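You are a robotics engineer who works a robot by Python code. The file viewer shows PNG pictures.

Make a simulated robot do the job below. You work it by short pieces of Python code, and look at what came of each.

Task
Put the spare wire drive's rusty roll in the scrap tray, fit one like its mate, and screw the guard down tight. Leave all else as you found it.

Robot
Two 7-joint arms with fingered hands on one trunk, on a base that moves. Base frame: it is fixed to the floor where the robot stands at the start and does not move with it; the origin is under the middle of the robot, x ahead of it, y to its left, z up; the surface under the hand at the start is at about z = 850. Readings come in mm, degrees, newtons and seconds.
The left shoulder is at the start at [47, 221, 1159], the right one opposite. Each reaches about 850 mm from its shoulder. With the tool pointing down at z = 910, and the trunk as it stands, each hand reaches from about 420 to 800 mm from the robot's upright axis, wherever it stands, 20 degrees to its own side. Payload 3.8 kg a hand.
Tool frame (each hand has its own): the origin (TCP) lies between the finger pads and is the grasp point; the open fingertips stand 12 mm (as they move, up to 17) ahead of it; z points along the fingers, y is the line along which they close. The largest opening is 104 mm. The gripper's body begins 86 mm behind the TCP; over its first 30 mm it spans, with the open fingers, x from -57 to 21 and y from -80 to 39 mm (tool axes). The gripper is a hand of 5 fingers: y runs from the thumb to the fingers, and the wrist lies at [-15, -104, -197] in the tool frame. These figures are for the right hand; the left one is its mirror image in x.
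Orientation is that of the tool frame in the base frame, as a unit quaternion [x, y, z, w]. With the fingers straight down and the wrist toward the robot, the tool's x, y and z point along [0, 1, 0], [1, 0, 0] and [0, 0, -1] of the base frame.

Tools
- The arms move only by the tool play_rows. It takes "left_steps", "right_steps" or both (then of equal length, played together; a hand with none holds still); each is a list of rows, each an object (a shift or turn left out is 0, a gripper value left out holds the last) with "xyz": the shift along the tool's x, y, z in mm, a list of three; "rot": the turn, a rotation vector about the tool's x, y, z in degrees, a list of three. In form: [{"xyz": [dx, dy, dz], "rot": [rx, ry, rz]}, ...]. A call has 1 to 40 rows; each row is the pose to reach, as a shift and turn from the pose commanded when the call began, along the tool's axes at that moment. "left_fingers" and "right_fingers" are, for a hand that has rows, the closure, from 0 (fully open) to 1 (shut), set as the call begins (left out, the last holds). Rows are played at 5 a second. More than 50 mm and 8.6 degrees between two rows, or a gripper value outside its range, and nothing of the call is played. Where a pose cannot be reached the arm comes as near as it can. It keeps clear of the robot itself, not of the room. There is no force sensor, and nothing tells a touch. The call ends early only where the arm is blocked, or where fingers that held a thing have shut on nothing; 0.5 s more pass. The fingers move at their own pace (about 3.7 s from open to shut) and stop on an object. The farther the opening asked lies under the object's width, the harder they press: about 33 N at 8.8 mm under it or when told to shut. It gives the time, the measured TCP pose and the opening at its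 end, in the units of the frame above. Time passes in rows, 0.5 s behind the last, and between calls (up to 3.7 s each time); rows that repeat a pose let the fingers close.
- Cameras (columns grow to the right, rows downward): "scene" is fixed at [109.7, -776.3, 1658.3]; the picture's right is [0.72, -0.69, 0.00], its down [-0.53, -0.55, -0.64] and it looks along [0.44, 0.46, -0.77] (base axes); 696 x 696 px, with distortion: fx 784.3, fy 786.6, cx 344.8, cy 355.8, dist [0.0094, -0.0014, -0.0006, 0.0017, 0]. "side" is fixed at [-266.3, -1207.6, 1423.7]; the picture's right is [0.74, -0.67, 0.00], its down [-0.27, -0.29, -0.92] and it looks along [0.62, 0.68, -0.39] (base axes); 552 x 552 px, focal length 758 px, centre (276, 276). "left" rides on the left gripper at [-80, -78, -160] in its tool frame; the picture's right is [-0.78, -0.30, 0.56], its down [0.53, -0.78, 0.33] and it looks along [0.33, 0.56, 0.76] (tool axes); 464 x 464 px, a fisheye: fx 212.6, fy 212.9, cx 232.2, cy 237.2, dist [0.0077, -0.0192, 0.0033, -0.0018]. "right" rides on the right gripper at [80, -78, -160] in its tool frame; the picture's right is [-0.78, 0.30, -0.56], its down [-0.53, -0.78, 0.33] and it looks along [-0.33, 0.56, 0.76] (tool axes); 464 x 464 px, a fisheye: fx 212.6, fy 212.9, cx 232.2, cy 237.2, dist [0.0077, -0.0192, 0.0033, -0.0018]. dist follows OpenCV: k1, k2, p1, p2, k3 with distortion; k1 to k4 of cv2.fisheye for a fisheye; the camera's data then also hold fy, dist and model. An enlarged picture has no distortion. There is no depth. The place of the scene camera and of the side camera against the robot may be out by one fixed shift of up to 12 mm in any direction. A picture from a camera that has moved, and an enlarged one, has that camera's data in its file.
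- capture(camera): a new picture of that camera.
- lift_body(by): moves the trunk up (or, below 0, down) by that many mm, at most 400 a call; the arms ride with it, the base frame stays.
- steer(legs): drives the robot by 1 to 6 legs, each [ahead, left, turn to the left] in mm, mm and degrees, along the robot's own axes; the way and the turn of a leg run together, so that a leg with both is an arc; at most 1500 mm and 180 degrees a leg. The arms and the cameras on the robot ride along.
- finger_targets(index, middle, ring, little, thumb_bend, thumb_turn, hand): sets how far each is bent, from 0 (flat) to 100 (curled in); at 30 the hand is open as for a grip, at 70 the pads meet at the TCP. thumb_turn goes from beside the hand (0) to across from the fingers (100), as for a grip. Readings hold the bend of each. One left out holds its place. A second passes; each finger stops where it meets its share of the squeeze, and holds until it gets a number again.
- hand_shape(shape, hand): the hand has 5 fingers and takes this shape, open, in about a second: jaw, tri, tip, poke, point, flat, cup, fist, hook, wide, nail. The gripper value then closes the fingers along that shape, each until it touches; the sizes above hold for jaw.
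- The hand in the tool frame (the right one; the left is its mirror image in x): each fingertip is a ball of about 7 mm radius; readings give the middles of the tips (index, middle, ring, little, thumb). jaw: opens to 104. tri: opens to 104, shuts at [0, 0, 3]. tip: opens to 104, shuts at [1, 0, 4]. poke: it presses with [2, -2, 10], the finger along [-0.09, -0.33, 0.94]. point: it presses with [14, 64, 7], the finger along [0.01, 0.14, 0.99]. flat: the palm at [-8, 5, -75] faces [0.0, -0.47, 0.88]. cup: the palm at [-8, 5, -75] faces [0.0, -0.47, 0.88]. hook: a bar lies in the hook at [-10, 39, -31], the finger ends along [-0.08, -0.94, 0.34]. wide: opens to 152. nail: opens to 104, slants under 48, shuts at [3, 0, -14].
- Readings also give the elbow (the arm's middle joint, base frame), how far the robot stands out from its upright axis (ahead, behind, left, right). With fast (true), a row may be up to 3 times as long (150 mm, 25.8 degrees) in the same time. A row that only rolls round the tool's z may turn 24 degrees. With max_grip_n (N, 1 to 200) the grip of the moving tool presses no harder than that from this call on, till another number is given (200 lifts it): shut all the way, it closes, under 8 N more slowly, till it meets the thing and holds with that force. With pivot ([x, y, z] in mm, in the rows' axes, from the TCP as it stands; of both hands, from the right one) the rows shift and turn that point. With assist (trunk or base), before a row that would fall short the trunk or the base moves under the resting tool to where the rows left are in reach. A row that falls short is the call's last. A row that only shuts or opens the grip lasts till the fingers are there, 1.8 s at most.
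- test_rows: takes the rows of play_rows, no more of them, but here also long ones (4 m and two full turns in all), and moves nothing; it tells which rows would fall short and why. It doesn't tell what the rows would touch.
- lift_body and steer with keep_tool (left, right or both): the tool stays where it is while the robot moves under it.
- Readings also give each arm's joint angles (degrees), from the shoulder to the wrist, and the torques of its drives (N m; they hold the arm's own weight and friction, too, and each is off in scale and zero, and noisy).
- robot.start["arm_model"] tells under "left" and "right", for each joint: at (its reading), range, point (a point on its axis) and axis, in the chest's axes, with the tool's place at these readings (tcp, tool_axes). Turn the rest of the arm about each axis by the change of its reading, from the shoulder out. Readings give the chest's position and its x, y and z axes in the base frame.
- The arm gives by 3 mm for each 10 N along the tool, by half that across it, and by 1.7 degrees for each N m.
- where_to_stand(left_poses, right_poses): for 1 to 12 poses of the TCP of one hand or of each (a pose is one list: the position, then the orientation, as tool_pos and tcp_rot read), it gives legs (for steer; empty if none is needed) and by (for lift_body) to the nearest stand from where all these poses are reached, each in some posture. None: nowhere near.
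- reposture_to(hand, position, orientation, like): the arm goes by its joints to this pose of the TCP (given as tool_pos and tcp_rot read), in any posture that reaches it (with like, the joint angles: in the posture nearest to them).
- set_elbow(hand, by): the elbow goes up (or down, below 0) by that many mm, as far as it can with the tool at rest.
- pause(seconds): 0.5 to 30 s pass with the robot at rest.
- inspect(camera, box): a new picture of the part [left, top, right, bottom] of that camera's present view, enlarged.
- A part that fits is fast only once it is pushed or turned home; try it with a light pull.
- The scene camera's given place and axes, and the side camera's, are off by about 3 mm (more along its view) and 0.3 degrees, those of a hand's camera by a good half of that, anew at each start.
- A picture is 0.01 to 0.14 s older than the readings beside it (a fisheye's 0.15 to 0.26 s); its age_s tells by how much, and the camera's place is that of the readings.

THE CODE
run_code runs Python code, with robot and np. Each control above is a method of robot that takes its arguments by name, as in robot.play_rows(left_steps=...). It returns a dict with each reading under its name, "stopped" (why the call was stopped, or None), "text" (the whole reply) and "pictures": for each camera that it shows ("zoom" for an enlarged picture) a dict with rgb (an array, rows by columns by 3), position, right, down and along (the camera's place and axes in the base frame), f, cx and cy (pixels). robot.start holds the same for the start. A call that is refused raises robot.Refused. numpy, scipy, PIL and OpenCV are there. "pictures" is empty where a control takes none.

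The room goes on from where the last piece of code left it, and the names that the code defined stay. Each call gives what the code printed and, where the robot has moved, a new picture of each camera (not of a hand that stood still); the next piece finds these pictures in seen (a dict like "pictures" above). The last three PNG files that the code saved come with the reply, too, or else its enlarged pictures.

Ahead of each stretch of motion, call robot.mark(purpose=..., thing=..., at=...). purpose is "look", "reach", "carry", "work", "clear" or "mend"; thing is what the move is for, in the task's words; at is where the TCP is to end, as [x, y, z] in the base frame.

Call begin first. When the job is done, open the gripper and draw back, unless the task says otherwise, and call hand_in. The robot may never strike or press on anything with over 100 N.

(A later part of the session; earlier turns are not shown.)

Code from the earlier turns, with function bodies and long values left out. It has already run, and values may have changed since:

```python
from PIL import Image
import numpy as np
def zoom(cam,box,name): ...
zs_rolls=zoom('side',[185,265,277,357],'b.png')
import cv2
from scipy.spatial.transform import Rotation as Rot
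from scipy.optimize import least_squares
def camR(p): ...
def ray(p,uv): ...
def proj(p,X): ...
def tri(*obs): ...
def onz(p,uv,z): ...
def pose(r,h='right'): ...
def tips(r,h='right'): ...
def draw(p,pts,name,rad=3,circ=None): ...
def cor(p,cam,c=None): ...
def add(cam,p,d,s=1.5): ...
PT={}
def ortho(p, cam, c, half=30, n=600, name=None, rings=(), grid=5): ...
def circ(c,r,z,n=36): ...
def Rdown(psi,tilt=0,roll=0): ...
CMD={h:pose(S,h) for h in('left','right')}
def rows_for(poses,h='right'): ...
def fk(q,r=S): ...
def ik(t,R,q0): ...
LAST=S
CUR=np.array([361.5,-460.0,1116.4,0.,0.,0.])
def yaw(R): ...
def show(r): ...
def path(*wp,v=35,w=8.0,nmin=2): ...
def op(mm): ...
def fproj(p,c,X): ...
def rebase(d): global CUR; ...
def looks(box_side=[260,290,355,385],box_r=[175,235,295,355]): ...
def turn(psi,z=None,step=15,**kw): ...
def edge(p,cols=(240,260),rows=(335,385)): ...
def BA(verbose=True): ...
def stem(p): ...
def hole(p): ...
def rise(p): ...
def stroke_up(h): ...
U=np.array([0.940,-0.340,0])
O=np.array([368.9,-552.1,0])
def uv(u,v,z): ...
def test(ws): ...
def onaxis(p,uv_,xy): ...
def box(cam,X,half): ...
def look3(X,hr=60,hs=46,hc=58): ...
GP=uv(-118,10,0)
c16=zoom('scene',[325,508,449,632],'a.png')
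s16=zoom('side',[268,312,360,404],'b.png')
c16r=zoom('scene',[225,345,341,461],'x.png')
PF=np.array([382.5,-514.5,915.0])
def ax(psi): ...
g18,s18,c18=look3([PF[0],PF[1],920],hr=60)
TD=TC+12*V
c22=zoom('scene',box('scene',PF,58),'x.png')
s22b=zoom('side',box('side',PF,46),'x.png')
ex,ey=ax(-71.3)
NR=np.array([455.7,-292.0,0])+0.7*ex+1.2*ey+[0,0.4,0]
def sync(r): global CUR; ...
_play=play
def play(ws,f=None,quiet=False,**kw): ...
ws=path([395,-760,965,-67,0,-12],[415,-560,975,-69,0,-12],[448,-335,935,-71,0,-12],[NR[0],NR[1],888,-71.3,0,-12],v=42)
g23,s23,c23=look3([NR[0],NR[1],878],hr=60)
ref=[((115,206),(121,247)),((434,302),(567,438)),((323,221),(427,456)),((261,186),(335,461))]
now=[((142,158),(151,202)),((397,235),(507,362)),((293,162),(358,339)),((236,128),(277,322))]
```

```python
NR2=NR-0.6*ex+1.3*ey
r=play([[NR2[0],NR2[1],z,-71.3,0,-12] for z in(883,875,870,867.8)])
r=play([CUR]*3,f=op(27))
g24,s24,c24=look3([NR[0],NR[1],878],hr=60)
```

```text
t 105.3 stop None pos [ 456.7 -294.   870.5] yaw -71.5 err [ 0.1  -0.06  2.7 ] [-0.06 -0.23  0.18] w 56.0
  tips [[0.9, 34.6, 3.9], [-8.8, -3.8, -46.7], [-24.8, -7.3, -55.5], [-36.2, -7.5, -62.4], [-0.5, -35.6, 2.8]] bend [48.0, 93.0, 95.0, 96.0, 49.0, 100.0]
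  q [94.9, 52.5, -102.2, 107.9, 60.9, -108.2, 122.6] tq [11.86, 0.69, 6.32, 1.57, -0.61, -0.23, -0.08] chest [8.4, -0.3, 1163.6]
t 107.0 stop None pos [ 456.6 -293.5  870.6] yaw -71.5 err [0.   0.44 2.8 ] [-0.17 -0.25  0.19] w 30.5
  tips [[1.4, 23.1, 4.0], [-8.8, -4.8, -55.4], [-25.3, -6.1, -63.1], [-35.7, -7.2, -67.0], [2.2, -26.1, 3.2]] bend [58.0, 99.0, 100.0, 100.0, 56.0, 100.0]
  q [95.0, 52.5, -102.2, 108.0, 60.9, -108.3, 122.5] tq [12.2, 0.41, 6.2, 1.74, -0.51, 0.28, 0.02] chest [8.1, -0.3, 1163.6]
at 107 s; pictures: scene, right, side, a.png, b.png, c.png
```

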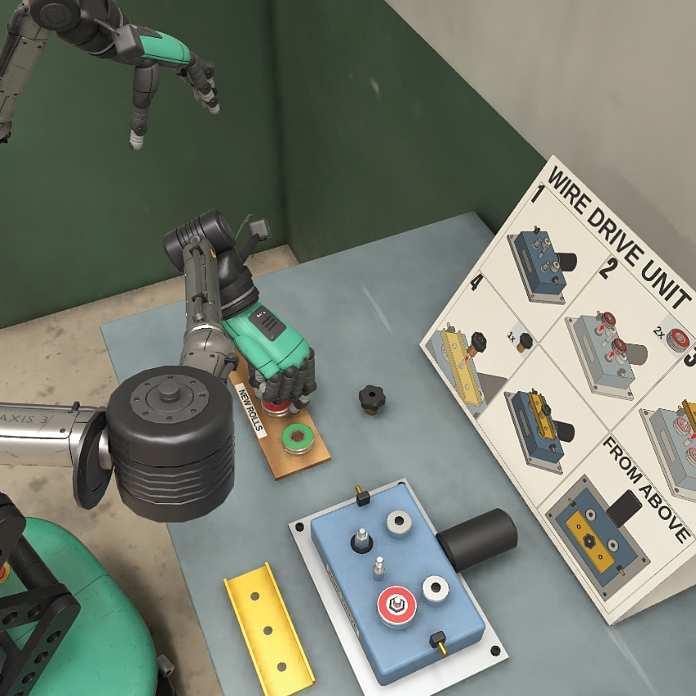

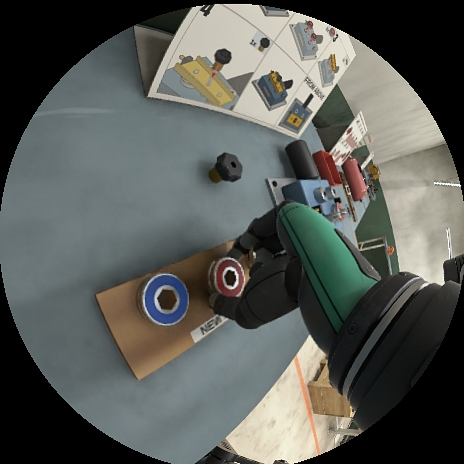

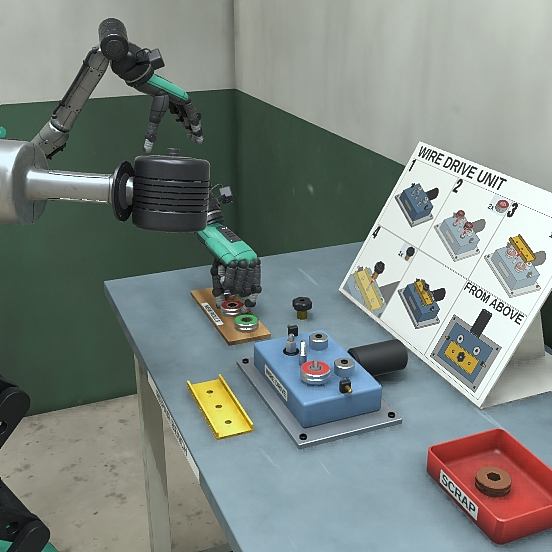

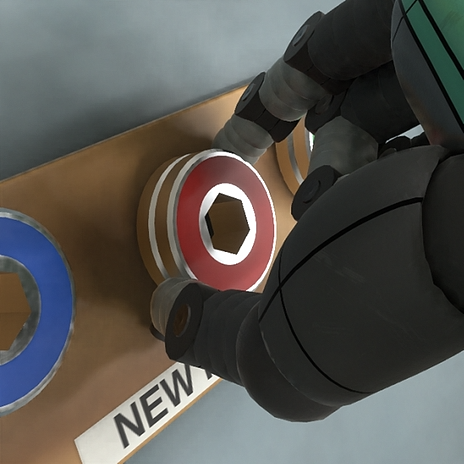

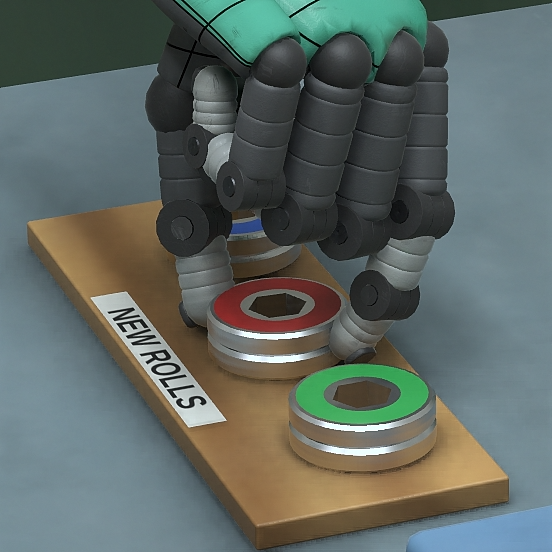

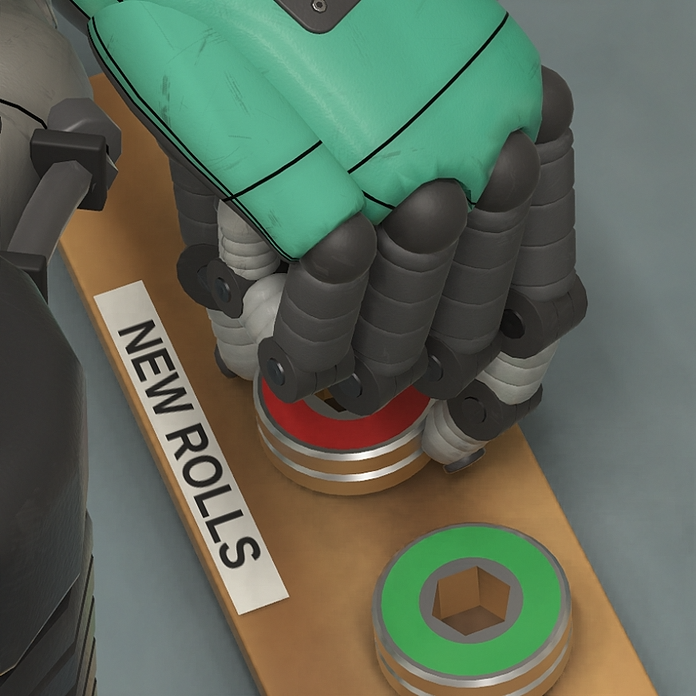

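```python
ex2,ey2=ax(-68);IP=PF+0.6*ex2+1.6*ey2
robot.mark(purpose='carry',thing='new red roll',at=[float(IP[0]),float(IP[1]),913])
ws=[np.array([NR2[0],NR2[1],z,-71.3,0,-12]) for z in(872,882)]
c0=CUR.copy();CUR=ws[-1].copy()
ws+=path([452,-305,920,-71,0,-12],[420,-405,958,-69.5,0,-12],[387,-503,955,-68,0,-12],[IP[0],IP[1],942,-68,0,-12],v=26);CUR=c0
print(np.array(ws)[:,:4])
if test(ws): r=play(ws)
g25,s25,c25=look3([PF[0],PF[1],928],hr=55)
```

```text
[[ 456.6  -293.94  872.    -71.3 ]
 [ 456.6  -293.94  882.    -71.3 ]
 [ 455.67 -295.82  894.4   -71.23]
 [ 452.51 -303.7   917.99  -71.03]
 [ 446.28 -321.58  934.23  -70.7 ]
 [ 439.41 -343.28  944.91  -70.38]
 [ 432.29 -366.21  952.41  -70.06]
 [ 424.89 -389.81  957.    -69.72]
 [ 417.1  -413.7   957.99  -69.36]
 [ 408.87 -437.49  957.78  -68.92]
 [ 400.56 -461.24  957.27  -68.47]
 [ 392.5  -485.06  956.28  -68.12]
 [ 385.58 -508.2   951.87  -68.  ]
 [ 383.66 -515.76  942.    -68.  ]]
14 every row is in reach
t 110.5 stop None pos [ 384.5 -515.4  943.8] yaw -68.2 err [0.84 0.36 1.8 ] [0.11 0.09 0.2 ] w 31.7
  tips [[-0.4, 22.1, 4.4], [-9.2, -2.3, -59.4], [-25.4, -3.7, -66.0], [-37.5, -5.6, -69.9], [0.8, -26.0, 3.5]] bend [58.0, 100.0, 100.0, 100.0, 55.0, 100.0]
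  q [109.8, 93.7, -105.4, 117.5, 50.8, -99.0, 85.9] tq [7.13, -3.07, 7.74, 1.76, -1.07, -0.18, 0.0] chest [7.5, -0.2, 1163.7]
at 110 s; pictures: scene, right, side, a.png, b.png, c.png
```

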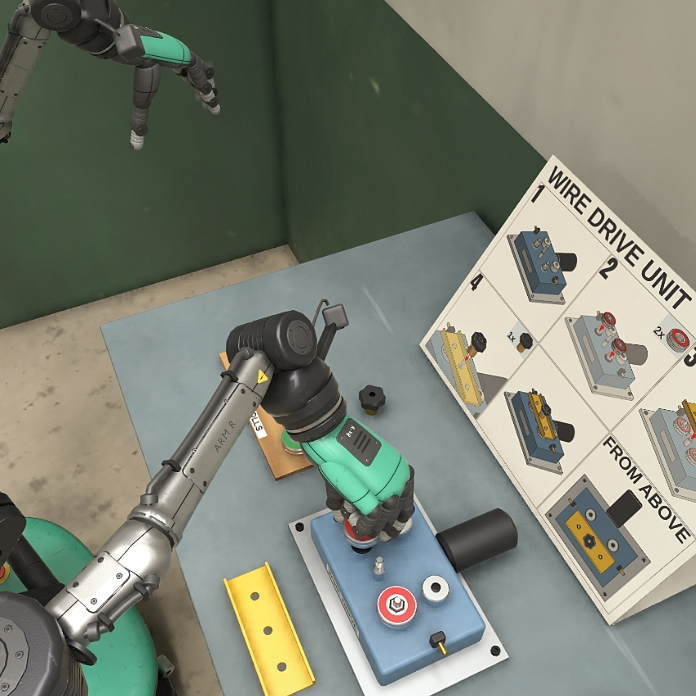

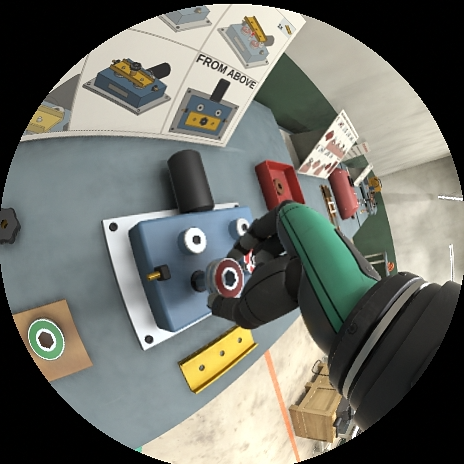

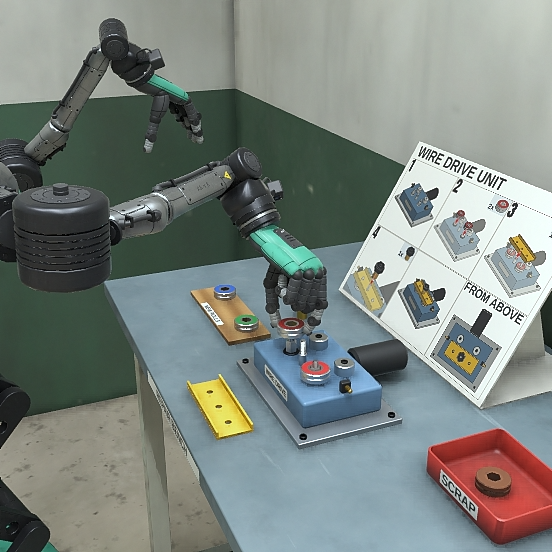

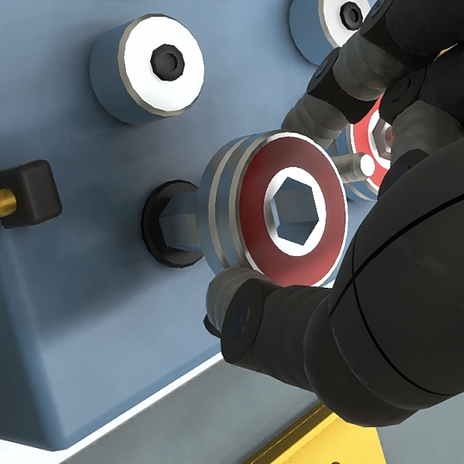

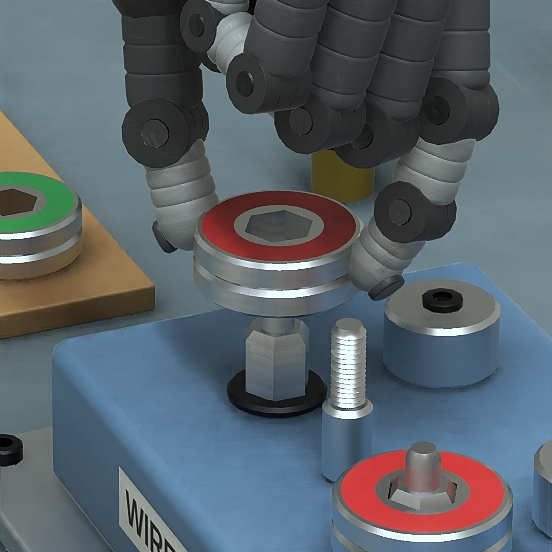

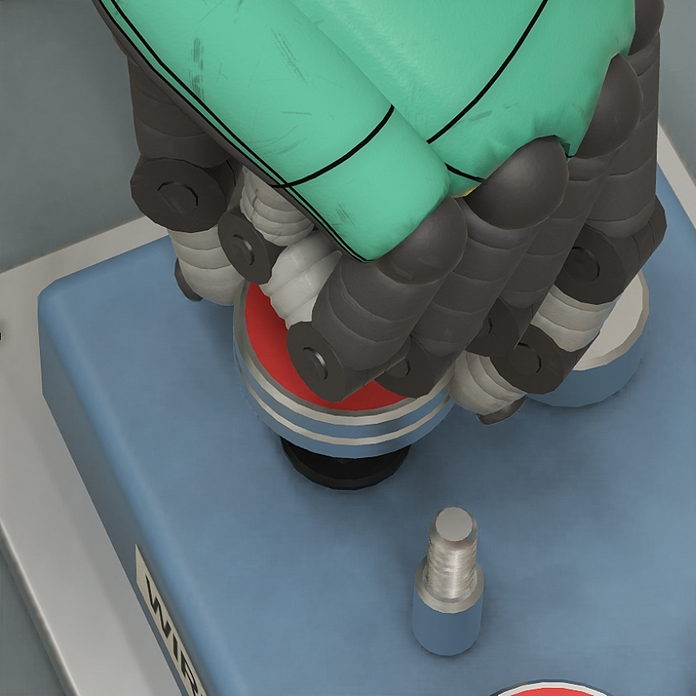

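```python
def redpts(p,cam,c,rad=18,tol=2.5):
    a=p['rgb'].astype(float);m=((a[...,0]>1.7*a[...,1])&(a[...,0]>50)).astype(np.uint8)
    cs,_=cv2.findContours(m,cv2.RETR_LIST,cv2.CHAIN_APPROX_NONE);P=np.concatenate([x[:,0] for x in cs if len(x)>30]).astype(float)
    q=cor(p,cam);D=np.c_[(P[:,0]-q['cx'])/q['f'],(P[:,1]-q['cy'])/q['f'],np.ones(len(P))]@camR(q).T;o=q['position']
    X=o+D*((c[2]-o[2])/D[:,2])[:,None];k=np.abs(np.linalg.norm(X-c,axis=1)-rad)<tol
    return o,D[k]
def fitring(views,c):
    data=[(*redpts(p,cam,c,18),0) for p,cam in views]+[(*redpts(p,cam,c,10.5,2),1) for p,cam in views[:1]]
    def f(x):
        n=np.array([x[3],x[4],1.]);n/=np.linalg.norm(n);r=[]
        for o,D,i in data:
            X=o+D*(((x[:3]-o)@n)/(D@n))[:,None];r.append(np.linalg.norm(X-x[:3],axis=1)-x[5+i])
        return np.concatenate(r)
    s=least_squares(f,np.r_[c,0,0,18,10.5],loss='cauchy',f_scale=0.15);x=s.x
    print('centre',x[:3],'tilt deg',np.degrees(x[3:5]),'r',x[5:],'med',np.median(np.abs(s.fun)));return x
x=fitring([(s16,'side'),(c16,'scene')],np.array([355.3,-589.8,915]))
x=fitring([(zs_rolls,'side'),(c16r,'scene')],PT['red'])
x=fitring([(s25,'side'),(c25,'scene')],np.array([382.5,-514.5,944]))
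def hexang(P):
    P=np.array(P)[:,:2];P=P-P.mean(0);z=(P[:,0]+1j*P[:,1]);return (np.degrees(np.angle((z**6).sum()))/6)%60
print(hexang([onz(cor(g25,'right'),u,x[2]) for u in[(288,178),(310,186),(319,219),(303,244),(279,236),(271,202)]]))
print(tri((cor(s22b,'side'),proj(cor(s22b,'side'),PT['pinF'])[0]),(cor(c22,'scene'),(349,323))))
a=ortho(g25,'right',x[:3],half=22,n=500,rings=(8.5,18));b=ortho(s25,'side',x[:3],half=22,n=500,rings=(8.5,18))
im=Image.new('RGB',(1000,500));im.paste(a,(0,0));im.paste(b,(500,0));im.save('c.png')
```

```text
centre [ 355.36 -589.63  914.29] tilt deg [0.09 0.21] r [17.92 10.69] med 0.05496113471347641
centre [ 455.49 -291.98  870.53] tilt deg [0.03 0.21] r [17.99 10.76] med 0.07808241326803866
centre [ 381.45 -515.41  943.3 ] tilt deg [-0.24  0.32] r [17.86 10.8 ] med 0.07541185020028784
36.324873884550726
(array([ 382.91, -514.03,  925.1 ]), [0.1, 0.1])
at 110 s; pictures: c.png
```

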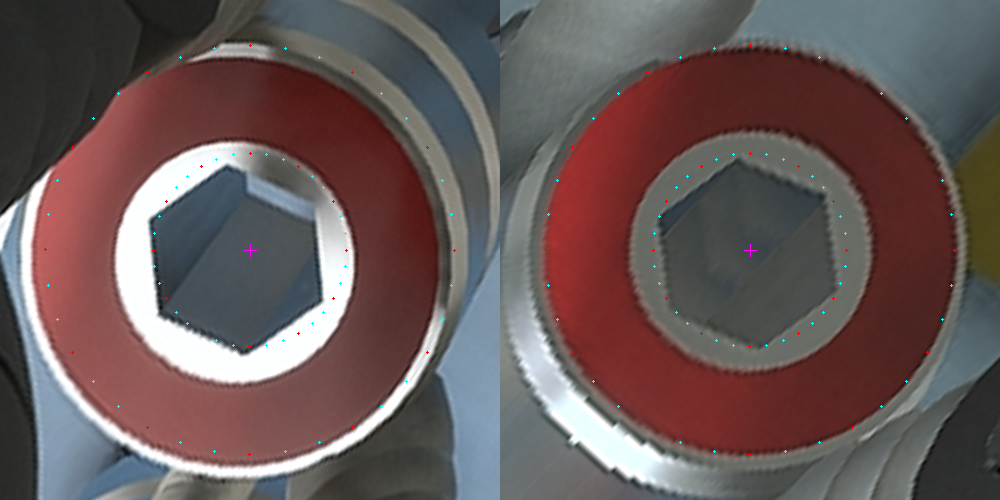

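```python
IP2=IP+[1.2,1.0,0]
r=play([[IP2[0],IP2[1],z,-65,0,-12] for z in(939,934,931)])
g26,s26,c26=look3([PF[0],PF[1],925],hr=55)
x=fitring([(s26,'side'),(c26,'scene')],np.array([382.5,-514.5,932.3]))
a=ortho(g26,'right',x[:3],half=22,n=500,rings=(8.5,18));b=ortho(s26,'side',x[:3],half=22,n=500,rings=(8.5,18))
im=Image.new('RGB',(1000,500));im.paste(a,(0,0));im.paste(b,(500,0));im.save('a.png')
```

```text
t 111.4 stop None pos [ 385.5 -513.2  932.1] yaw -65.0 err [0.64 1.56 1.1 ] [-0.06  0.11  0.04] w 31.7
  tips [[-0.9, 22.8, 4.3], [-9.2, -2.3, -59.4], [-25.4, -3.7, -66.0], [-37.5, -5.6, -69.9], [-0.6, -25.8, 3.3]] bend [58.0, 100.0, 100.0, 100.0, 56.0, 100.0]
  q [108.5, 94.6, -105.9, 118.3, 49.4, -95.8, 84.3] tq [6.75, -2.66, 7.68, 1.65, -1.0, -0.03, -0.11] chest [7.5, -0.2, 1163.7]
centre [ 381.73 -514.31  932.77] tilt deg [0.35 0.11] r [17.86 10.92] med 0.09302610249514132
at 111 s; pictures: scene, right, side, b.png, c.png, a.png
```

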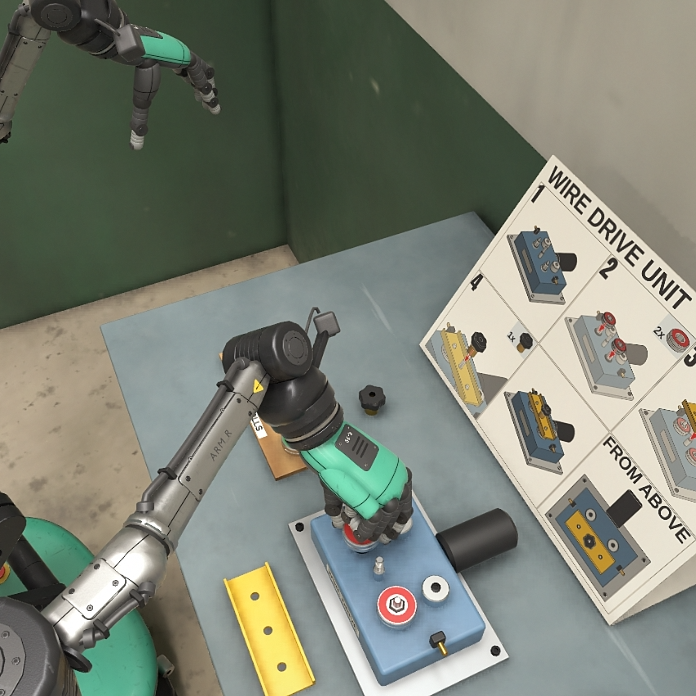

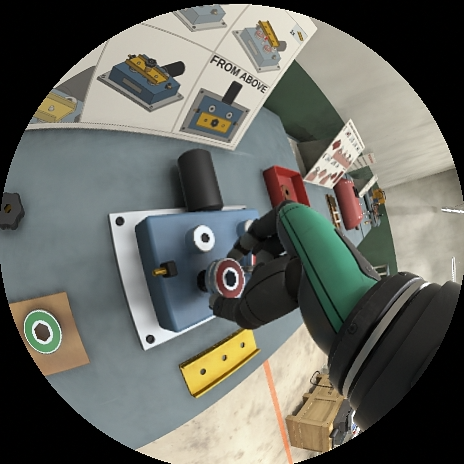

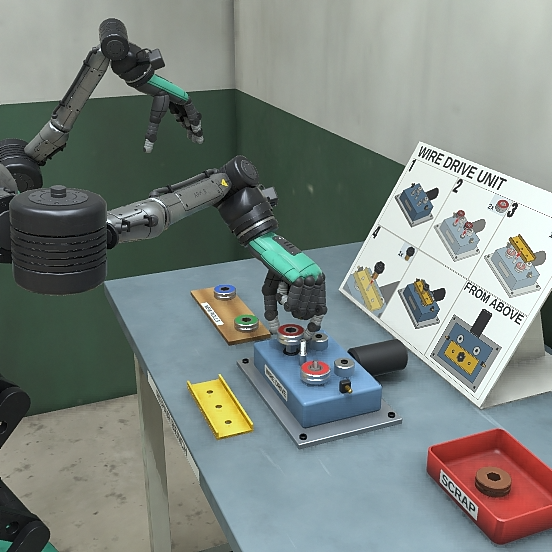

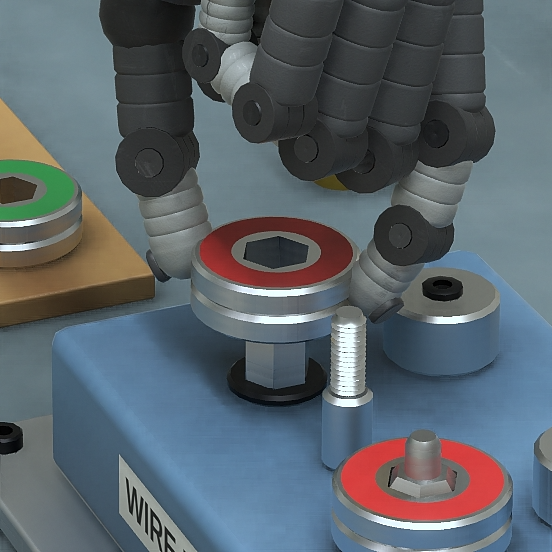

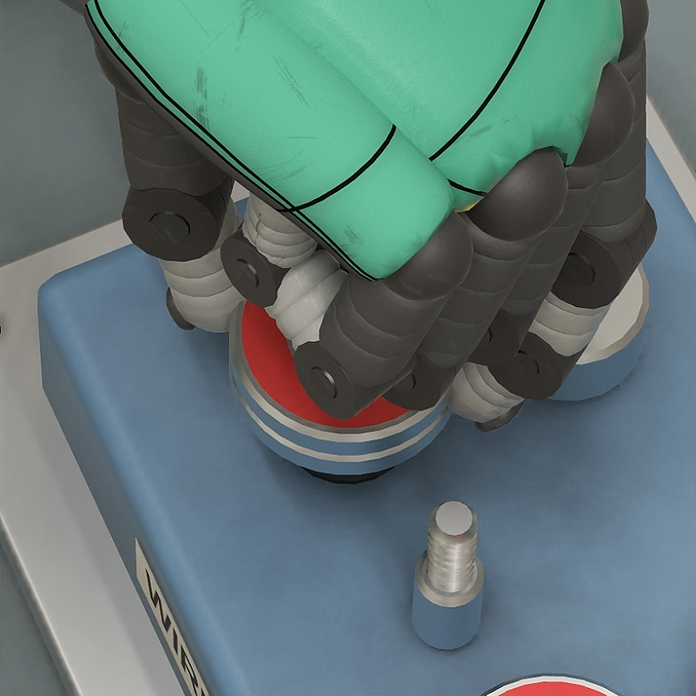

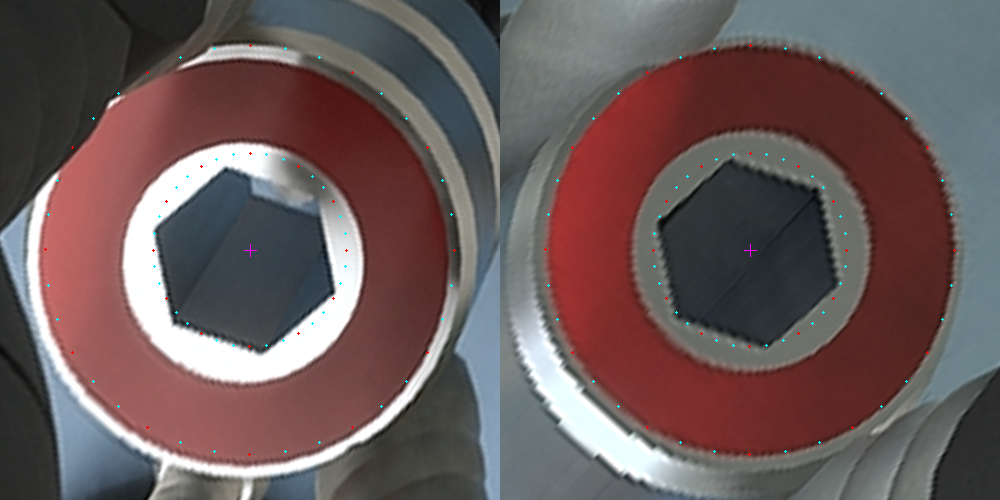

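```python
IP3=IP2+[0.8,-0.15,0]
robot.mark(purpose='work',thing='new red roll (press home)',at=[float(IP3[0]),float(IP3[1]),910.5])
r=play([[IP3[0],IP3[1],z,-65.3,0,-12] for z in(930,927.5,924.5,921,917,914,912,910.5)])
g27,s27,c27=look3([PF[0],PF[1],920],hr=55)
x=fitring([(s27,'side'),(c27,'scene')],np.array([382.5,-514.5,914.5]))
```

```text
t 113.4 stop None pos [ 386.9 -514.9  912.8] yaw -65.0 err [1.24 0.01 2.3 ] [-0.15  0.22 -0.25] w 31.8
  tips [[-0.5, 21.9, 3.9], [-9.2, -2.3, -59.4], [-25.4, -3.7, -66.0], [-37.5, -5.6, -69.9], [-0.6, -25.8, 3.3]] bend [58.0, 100.0, 100.0, 100.0, 57.0, 100.0]
  q [106.4, 94.0, -107.2, 117.7, 48.2, -93.3, 86.3] tq [5.45, -1.37, 6.34, 0.83, -0.88, -0.32, -0.09] chest [6.3, 0.1, 1162.6]
centre [ 382.66 -514.42  914.19] tilt deg [0.15 0.27] r [17.82 10.88] med 0.09242039620003517
at 113 s; pictures: scene, right, side, a.png, b.png, c.png
```

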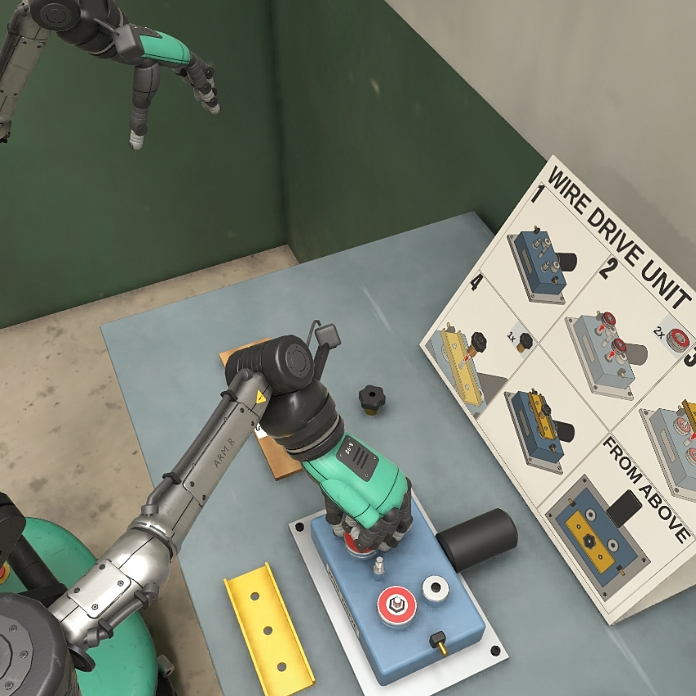

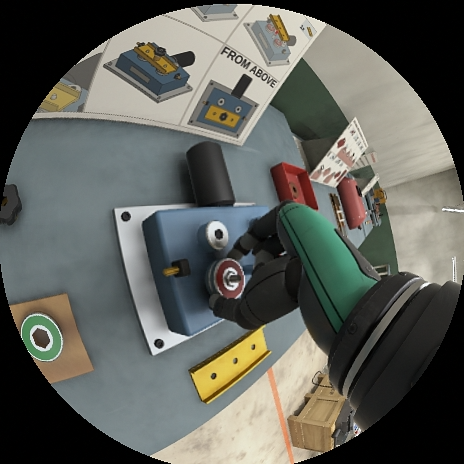

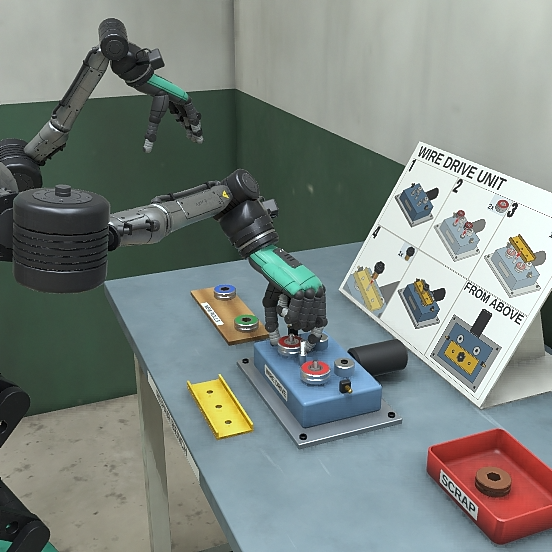

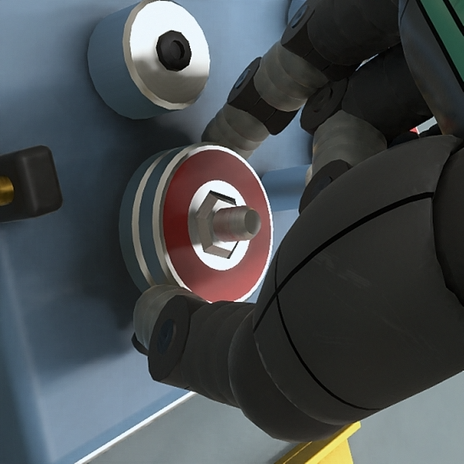

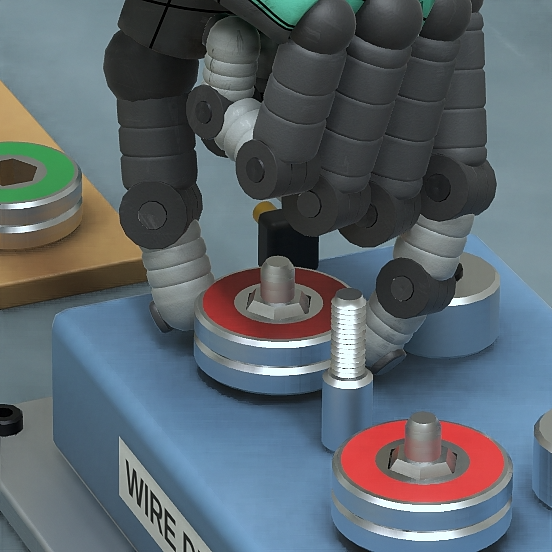

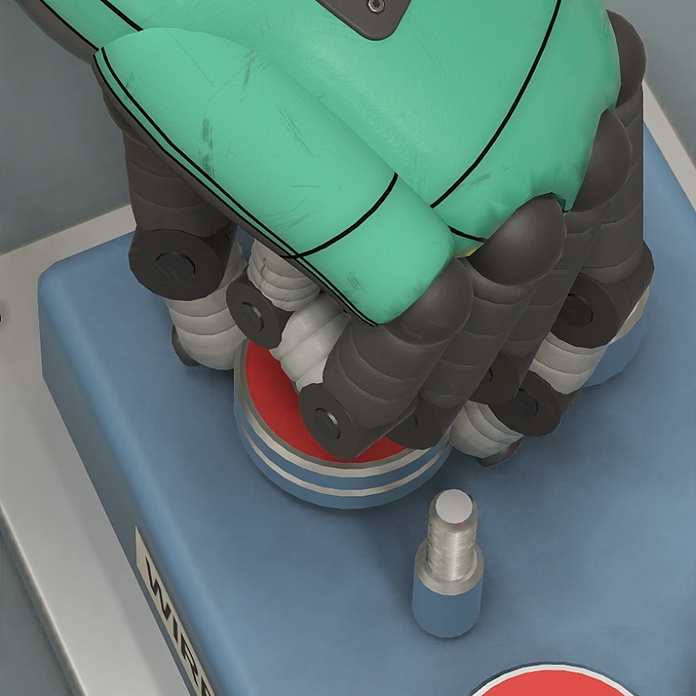

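```python
robot.mark(purpose='clear',thing='new red roll',at=[float(IP3[0]),float(IP3[1]),912.5])
r=play([[IP3[0]-0.5,IP3[1],912.5,-65.3,0,-12]]*3,f=op(54))
cg=zoom('scene',[195,556,335,696],'a.png');sg=zoom('side',box('side',[GP[0],GP[1],855],46),'b.png')
s28=zoom('side',box('side',[PF[0],PF[1],920],46),'c.png')
```

```text
t 114.4 stop None pos [ 384.9 -514.9  913.2] yaw -65.0 err [-0.26  0.01  0.7 ] [-0.13  0.11 -0.26] w 50.9
  tips [[-1.0, 33.4, 4.2], [-8.5, -4.3, -53.6], [-25.6, -5.0, -63.4], [-36.7, -7.3, -67.6], [-1.6, -34.6, 2.5]] bend [49.0, 97.0, 100.0, 100.0, 51.0, 100.0]
  q [106.4, 94.2, -107.1, 117.9, 48.3, -93.5, 86.2] tq [6.94, -1.47, 7.39, 1.69, -0.88, -0.06, -0.06] chest [7.6, -0.6, 1162.8]
at 114 s; pictures: scene, right, side, a.png, b.png, c.png
```

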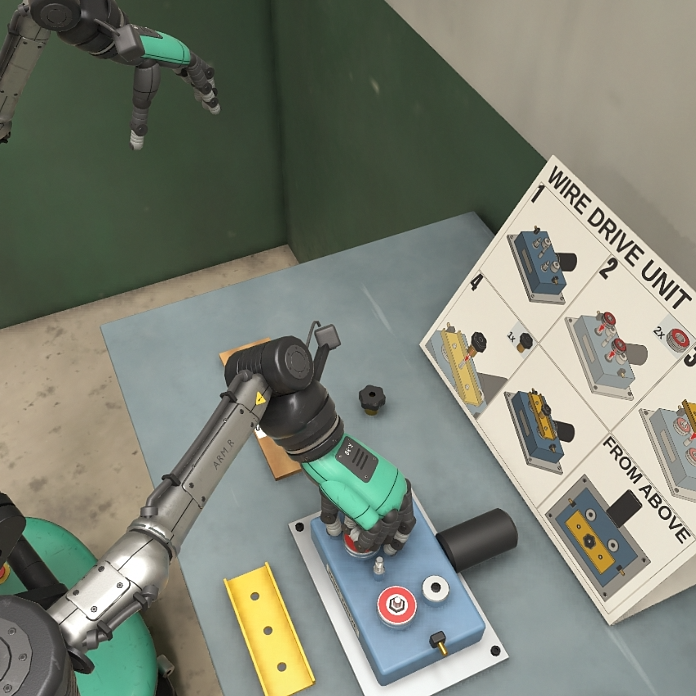

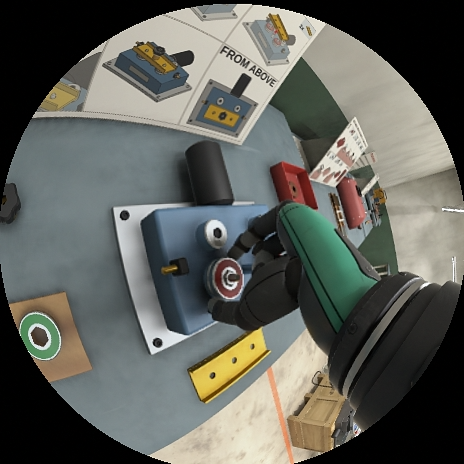

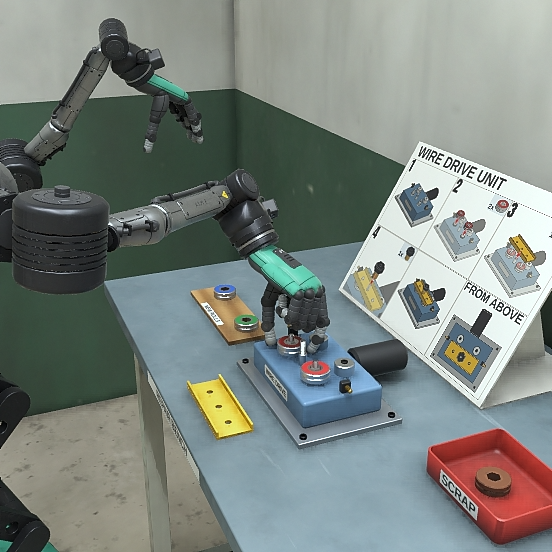

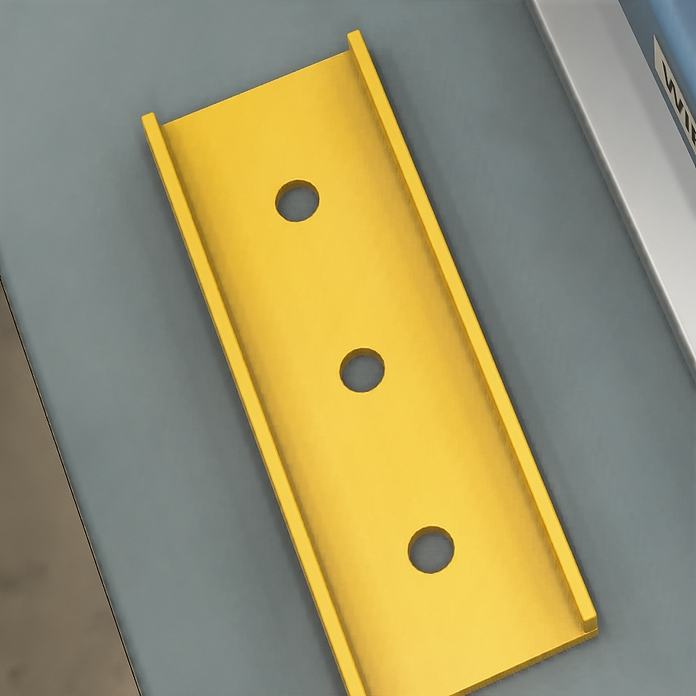

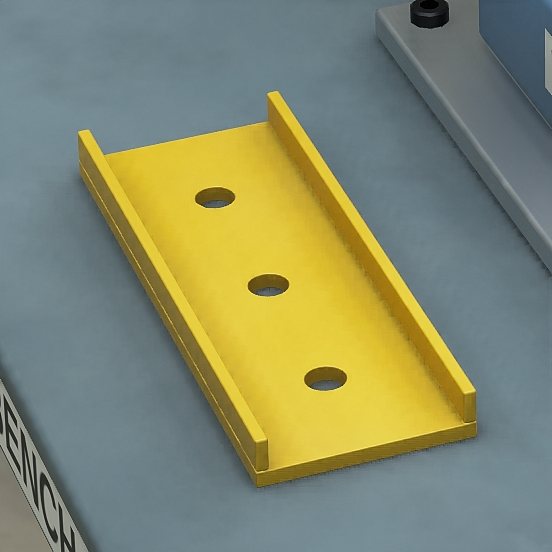

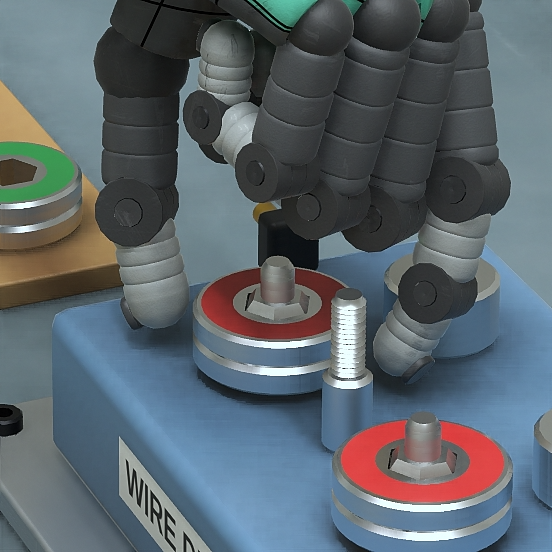

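```python
H=np.array([tri((cor(cg,'scene'),a),(cor(sg,'side'),b))[0] for a,b in zip([(297,200),(362,370),(431,549)],[(215,197),(268,285),(325,378)])])
ga=np.degrees(np.arctan2(*(H[0]-H[2])[1::-1]))-90;print(H,ga)
rebase(np.array([0.6,0.5,0.8]))
GC=H.mean(0)+1.5*U
robot.mark(purpose='reach',thing='guard',at=[float(GC[0]),float(GC[1]),861.5])
r=play(path([CUR[0],CUR[1],938,-65,0,-12],[355,-511,966,-54,0,-7],[310,-506,960,-38,0,-2],v=24))
r=robot.hand_shape(shape='tri',hand='right');show(r)
ws=path([GC[0]+5,GC[1]-1,930,ga-2],[GC[0],GC[1],868,ga],v=14,w=5)+[np.array([GC[0],GC[1],z,ga,0,0]) for z in(864,861.3)]
if test(ws): r=play(ws,f=op(63))
g29,s29,c29=look3([GP[0],GP[1],860],hr=75,hs=50)
draw(cor(s29,'side'),tips(LAST),'b.png',circ=7)
```

```text
[[ 274.36 -462.52  852.3 ]
 [ 260.29 -500.32  852.31]
 [ 246.38 -538.01  852.48]] -20.33679558510096
t 116.4 stop None pos [ 309.5 -504.5  960. ] yaw -37.9 err [-0.5  1.5  0. ] [ 0.08 -0.   -0.11] w 53.9
  tips [[-0.9, 34.0, 4.4], [-8.7, -3.5, -47.4], [-24.8, -6.8, -56.0], [-37.3, -8.6, -61.7], [0.8, -35.2, 3.3]] bend [49.0, 93.0, 95.0, 96.0, 49.0, 100.0]
  q [115.8, 128.3, -101.8, 136.3, 56.3, -75.9, 47.0] tq [0.17, -3.58, 6.91, 2.25, -0.66, 0.46, -0.08] chest [7.4, -0.6, 1163.3]
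t 117.3 stop None pos [ 310.5 -506.2  960.7] yaw -38.0 err [ 0.5 -0.2  0.7] [0.03 0.1  0.05] w 95.3
  tips [[8.0, 57.4, 3.1], [-8.8, 53.7, 4.4], [-24.8, -6.8, -56.0], [-37.3, -8.6, -61.7], [0.0, -59.0, 2.7]] bend [31.0, 34.0, 95.0, 96.0, 33.0, 97.0]
  q [115.8, 128.4, -101.7, 136.4, 56.2, -75.8, 47.1] tq [0.64, -3.82, 6.75, 2.41, -0.67, 0.55, -0.06] chest [7.3, -0.6, 1163.3]
12 every row is in reach
t 120.0 stop None pos [ 261.4 -501.   863.4] yaw -20.4 err [-0.35 -0.21  2.1 ] [0.19 0.13 0.03] w 62.3
  tips [[9.3, 37.9, 4.1], [-9.0, 38.4, 4.1], [-24.8, -6.8, -56.0], [-37.3, -8.6, -61.7], [-0.9, -38.6, 3.0]] bend [46.0, 46.0, 95.0, 96.0, 46.0, 99.0]
  q [97.3, 139.0, -110.3, 134.2, 59.8, -40.9, 26.0] tq [-1.55, -0.29, 6.37, 2.82, -0.38, 0.71, -0.02] chest [7.4, -0.6, 1163.3]
at 120 s; pictures: scene, right, side, a.png, c.png, b.png
```

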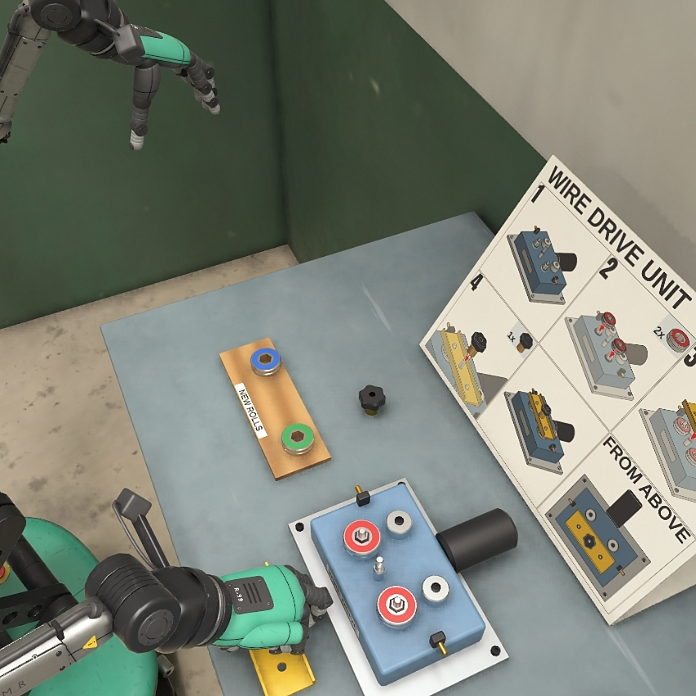

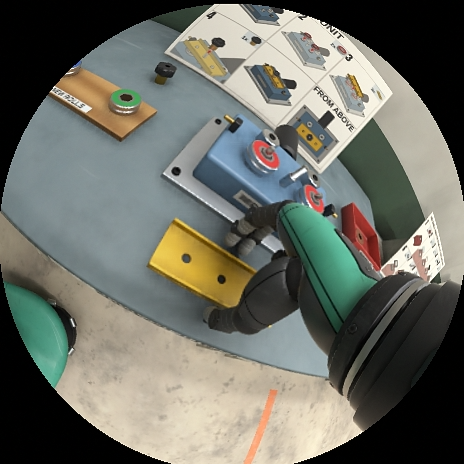

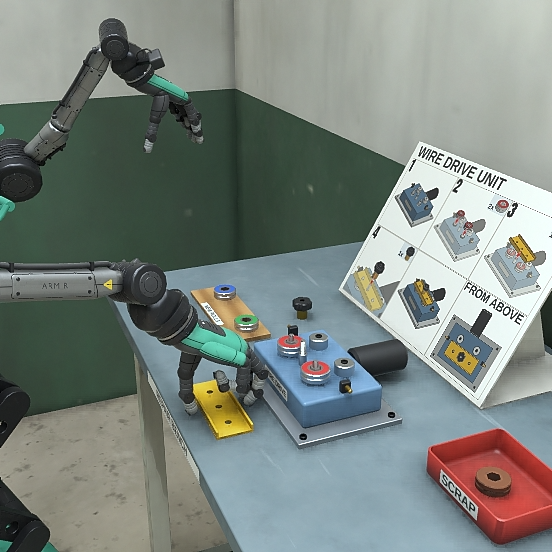

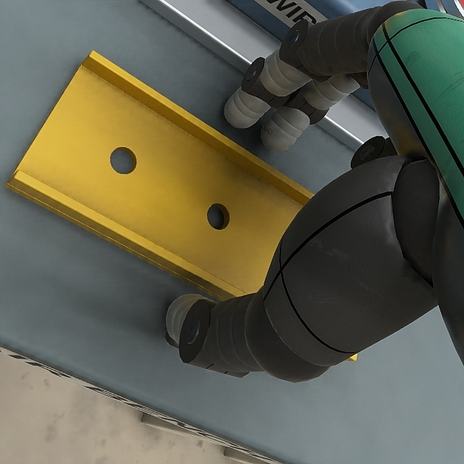

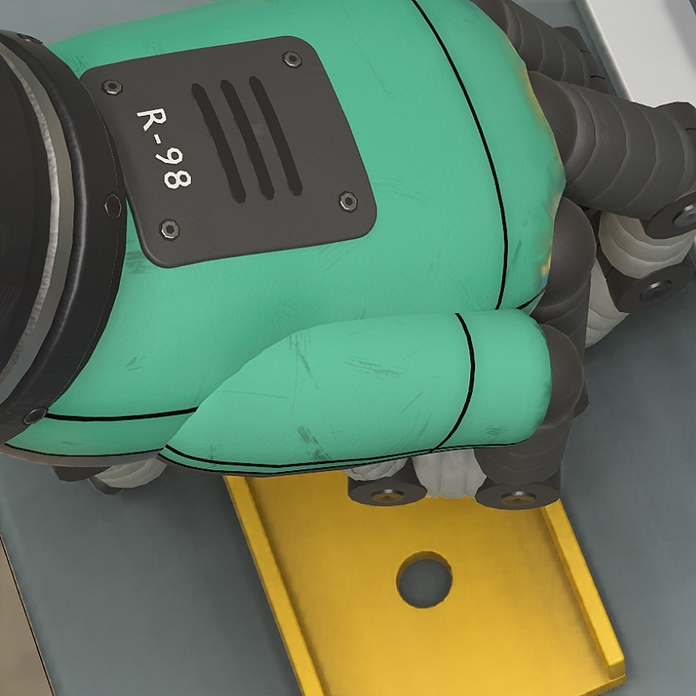

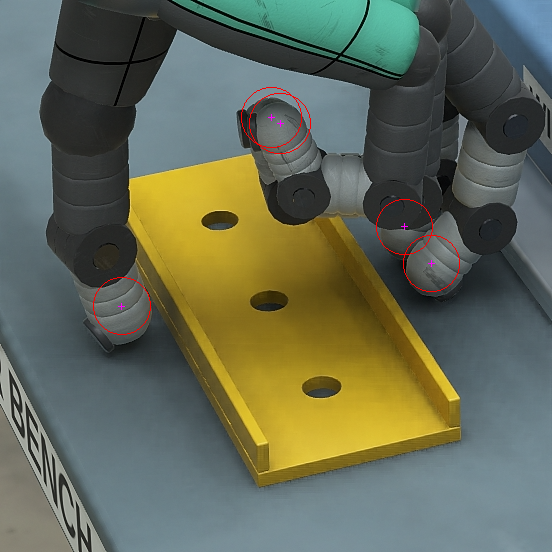

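```python
r=play([[GC[0],GC[1],860.2,ga]]*5,f=op(36))
g30,s30,c30=look3([GP[0],GP[1],860],hr=75,hs=50)
Image.fromarray(s30['rgb']).save('d.png')
GT=O+1.6*U
robot.mark(purpose='carry',thing='guard',at=[float(GT[0]),float(GT[1]),929])
tp=np.array(r['right_fingertips']);print(tp[0,1]-tp[4,1])
r=play([[GC[0],GC[1],z,ga] for z in(864,873,886)])
g31,s31,c31=look3([GP[0],GP[1],875],hr=75,hs=50)
Image.fromarray(s30['rgb']).save('c.png')
```

```text
t 121.5 stop None pos [ 261.6 -501.2  863. ] yaw -20.4 err [-0.15 -0.41  2.8 ] [0.09 0.07 0.03] w 39.7
  tips [[8.3, 29.9, 3.9], [-9.4, 29.6, 3.7], [-24.9, -7.0, -62.9], [-35.9, -6.9, -67.7], [-0.5, -29.2, 2.8]] bend [53.0, 53.0, 100.0, 100.0, 55.0, 100.0]
  q [97.3, 138.9, -110.4, 134.0, 59.7, -40.8, 26.1] tq [-2.39, 0.02, 5.34, 2.9, -0.28, 0.41, -0.07] chest [7.2, -0.4, 1163.3]
59.099999999999994
t 122.6 stop None pos [ 260.3 -500.1  886.8] yaw -20.4 err [-1.45  0.69  0.8 ] [ 0.16 -0.03  0.03] w 41.7
  tips [[9.2, 28.8, 3.4], [-9.4, 29.6, 3.7], [-25.2, -4.0, -66.0], [-36.5, -5.2, -70.3], [0.0, -29.6, 2.9]] bend [53.0, 53.0, 100.0, 100.0, 55.0, 100.0]
  q [95.7, 140.2, -104.9, 135.8, 64.6, -43.2, 24.4] tq [-2.19, -0.03, 6.43, 2.33, -0.28, 0.79, -0.05] chest [7.2, -0.4, 1163.3]
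at 123 s; pictures: scene, right, side, a.png, b.png, c.png
```

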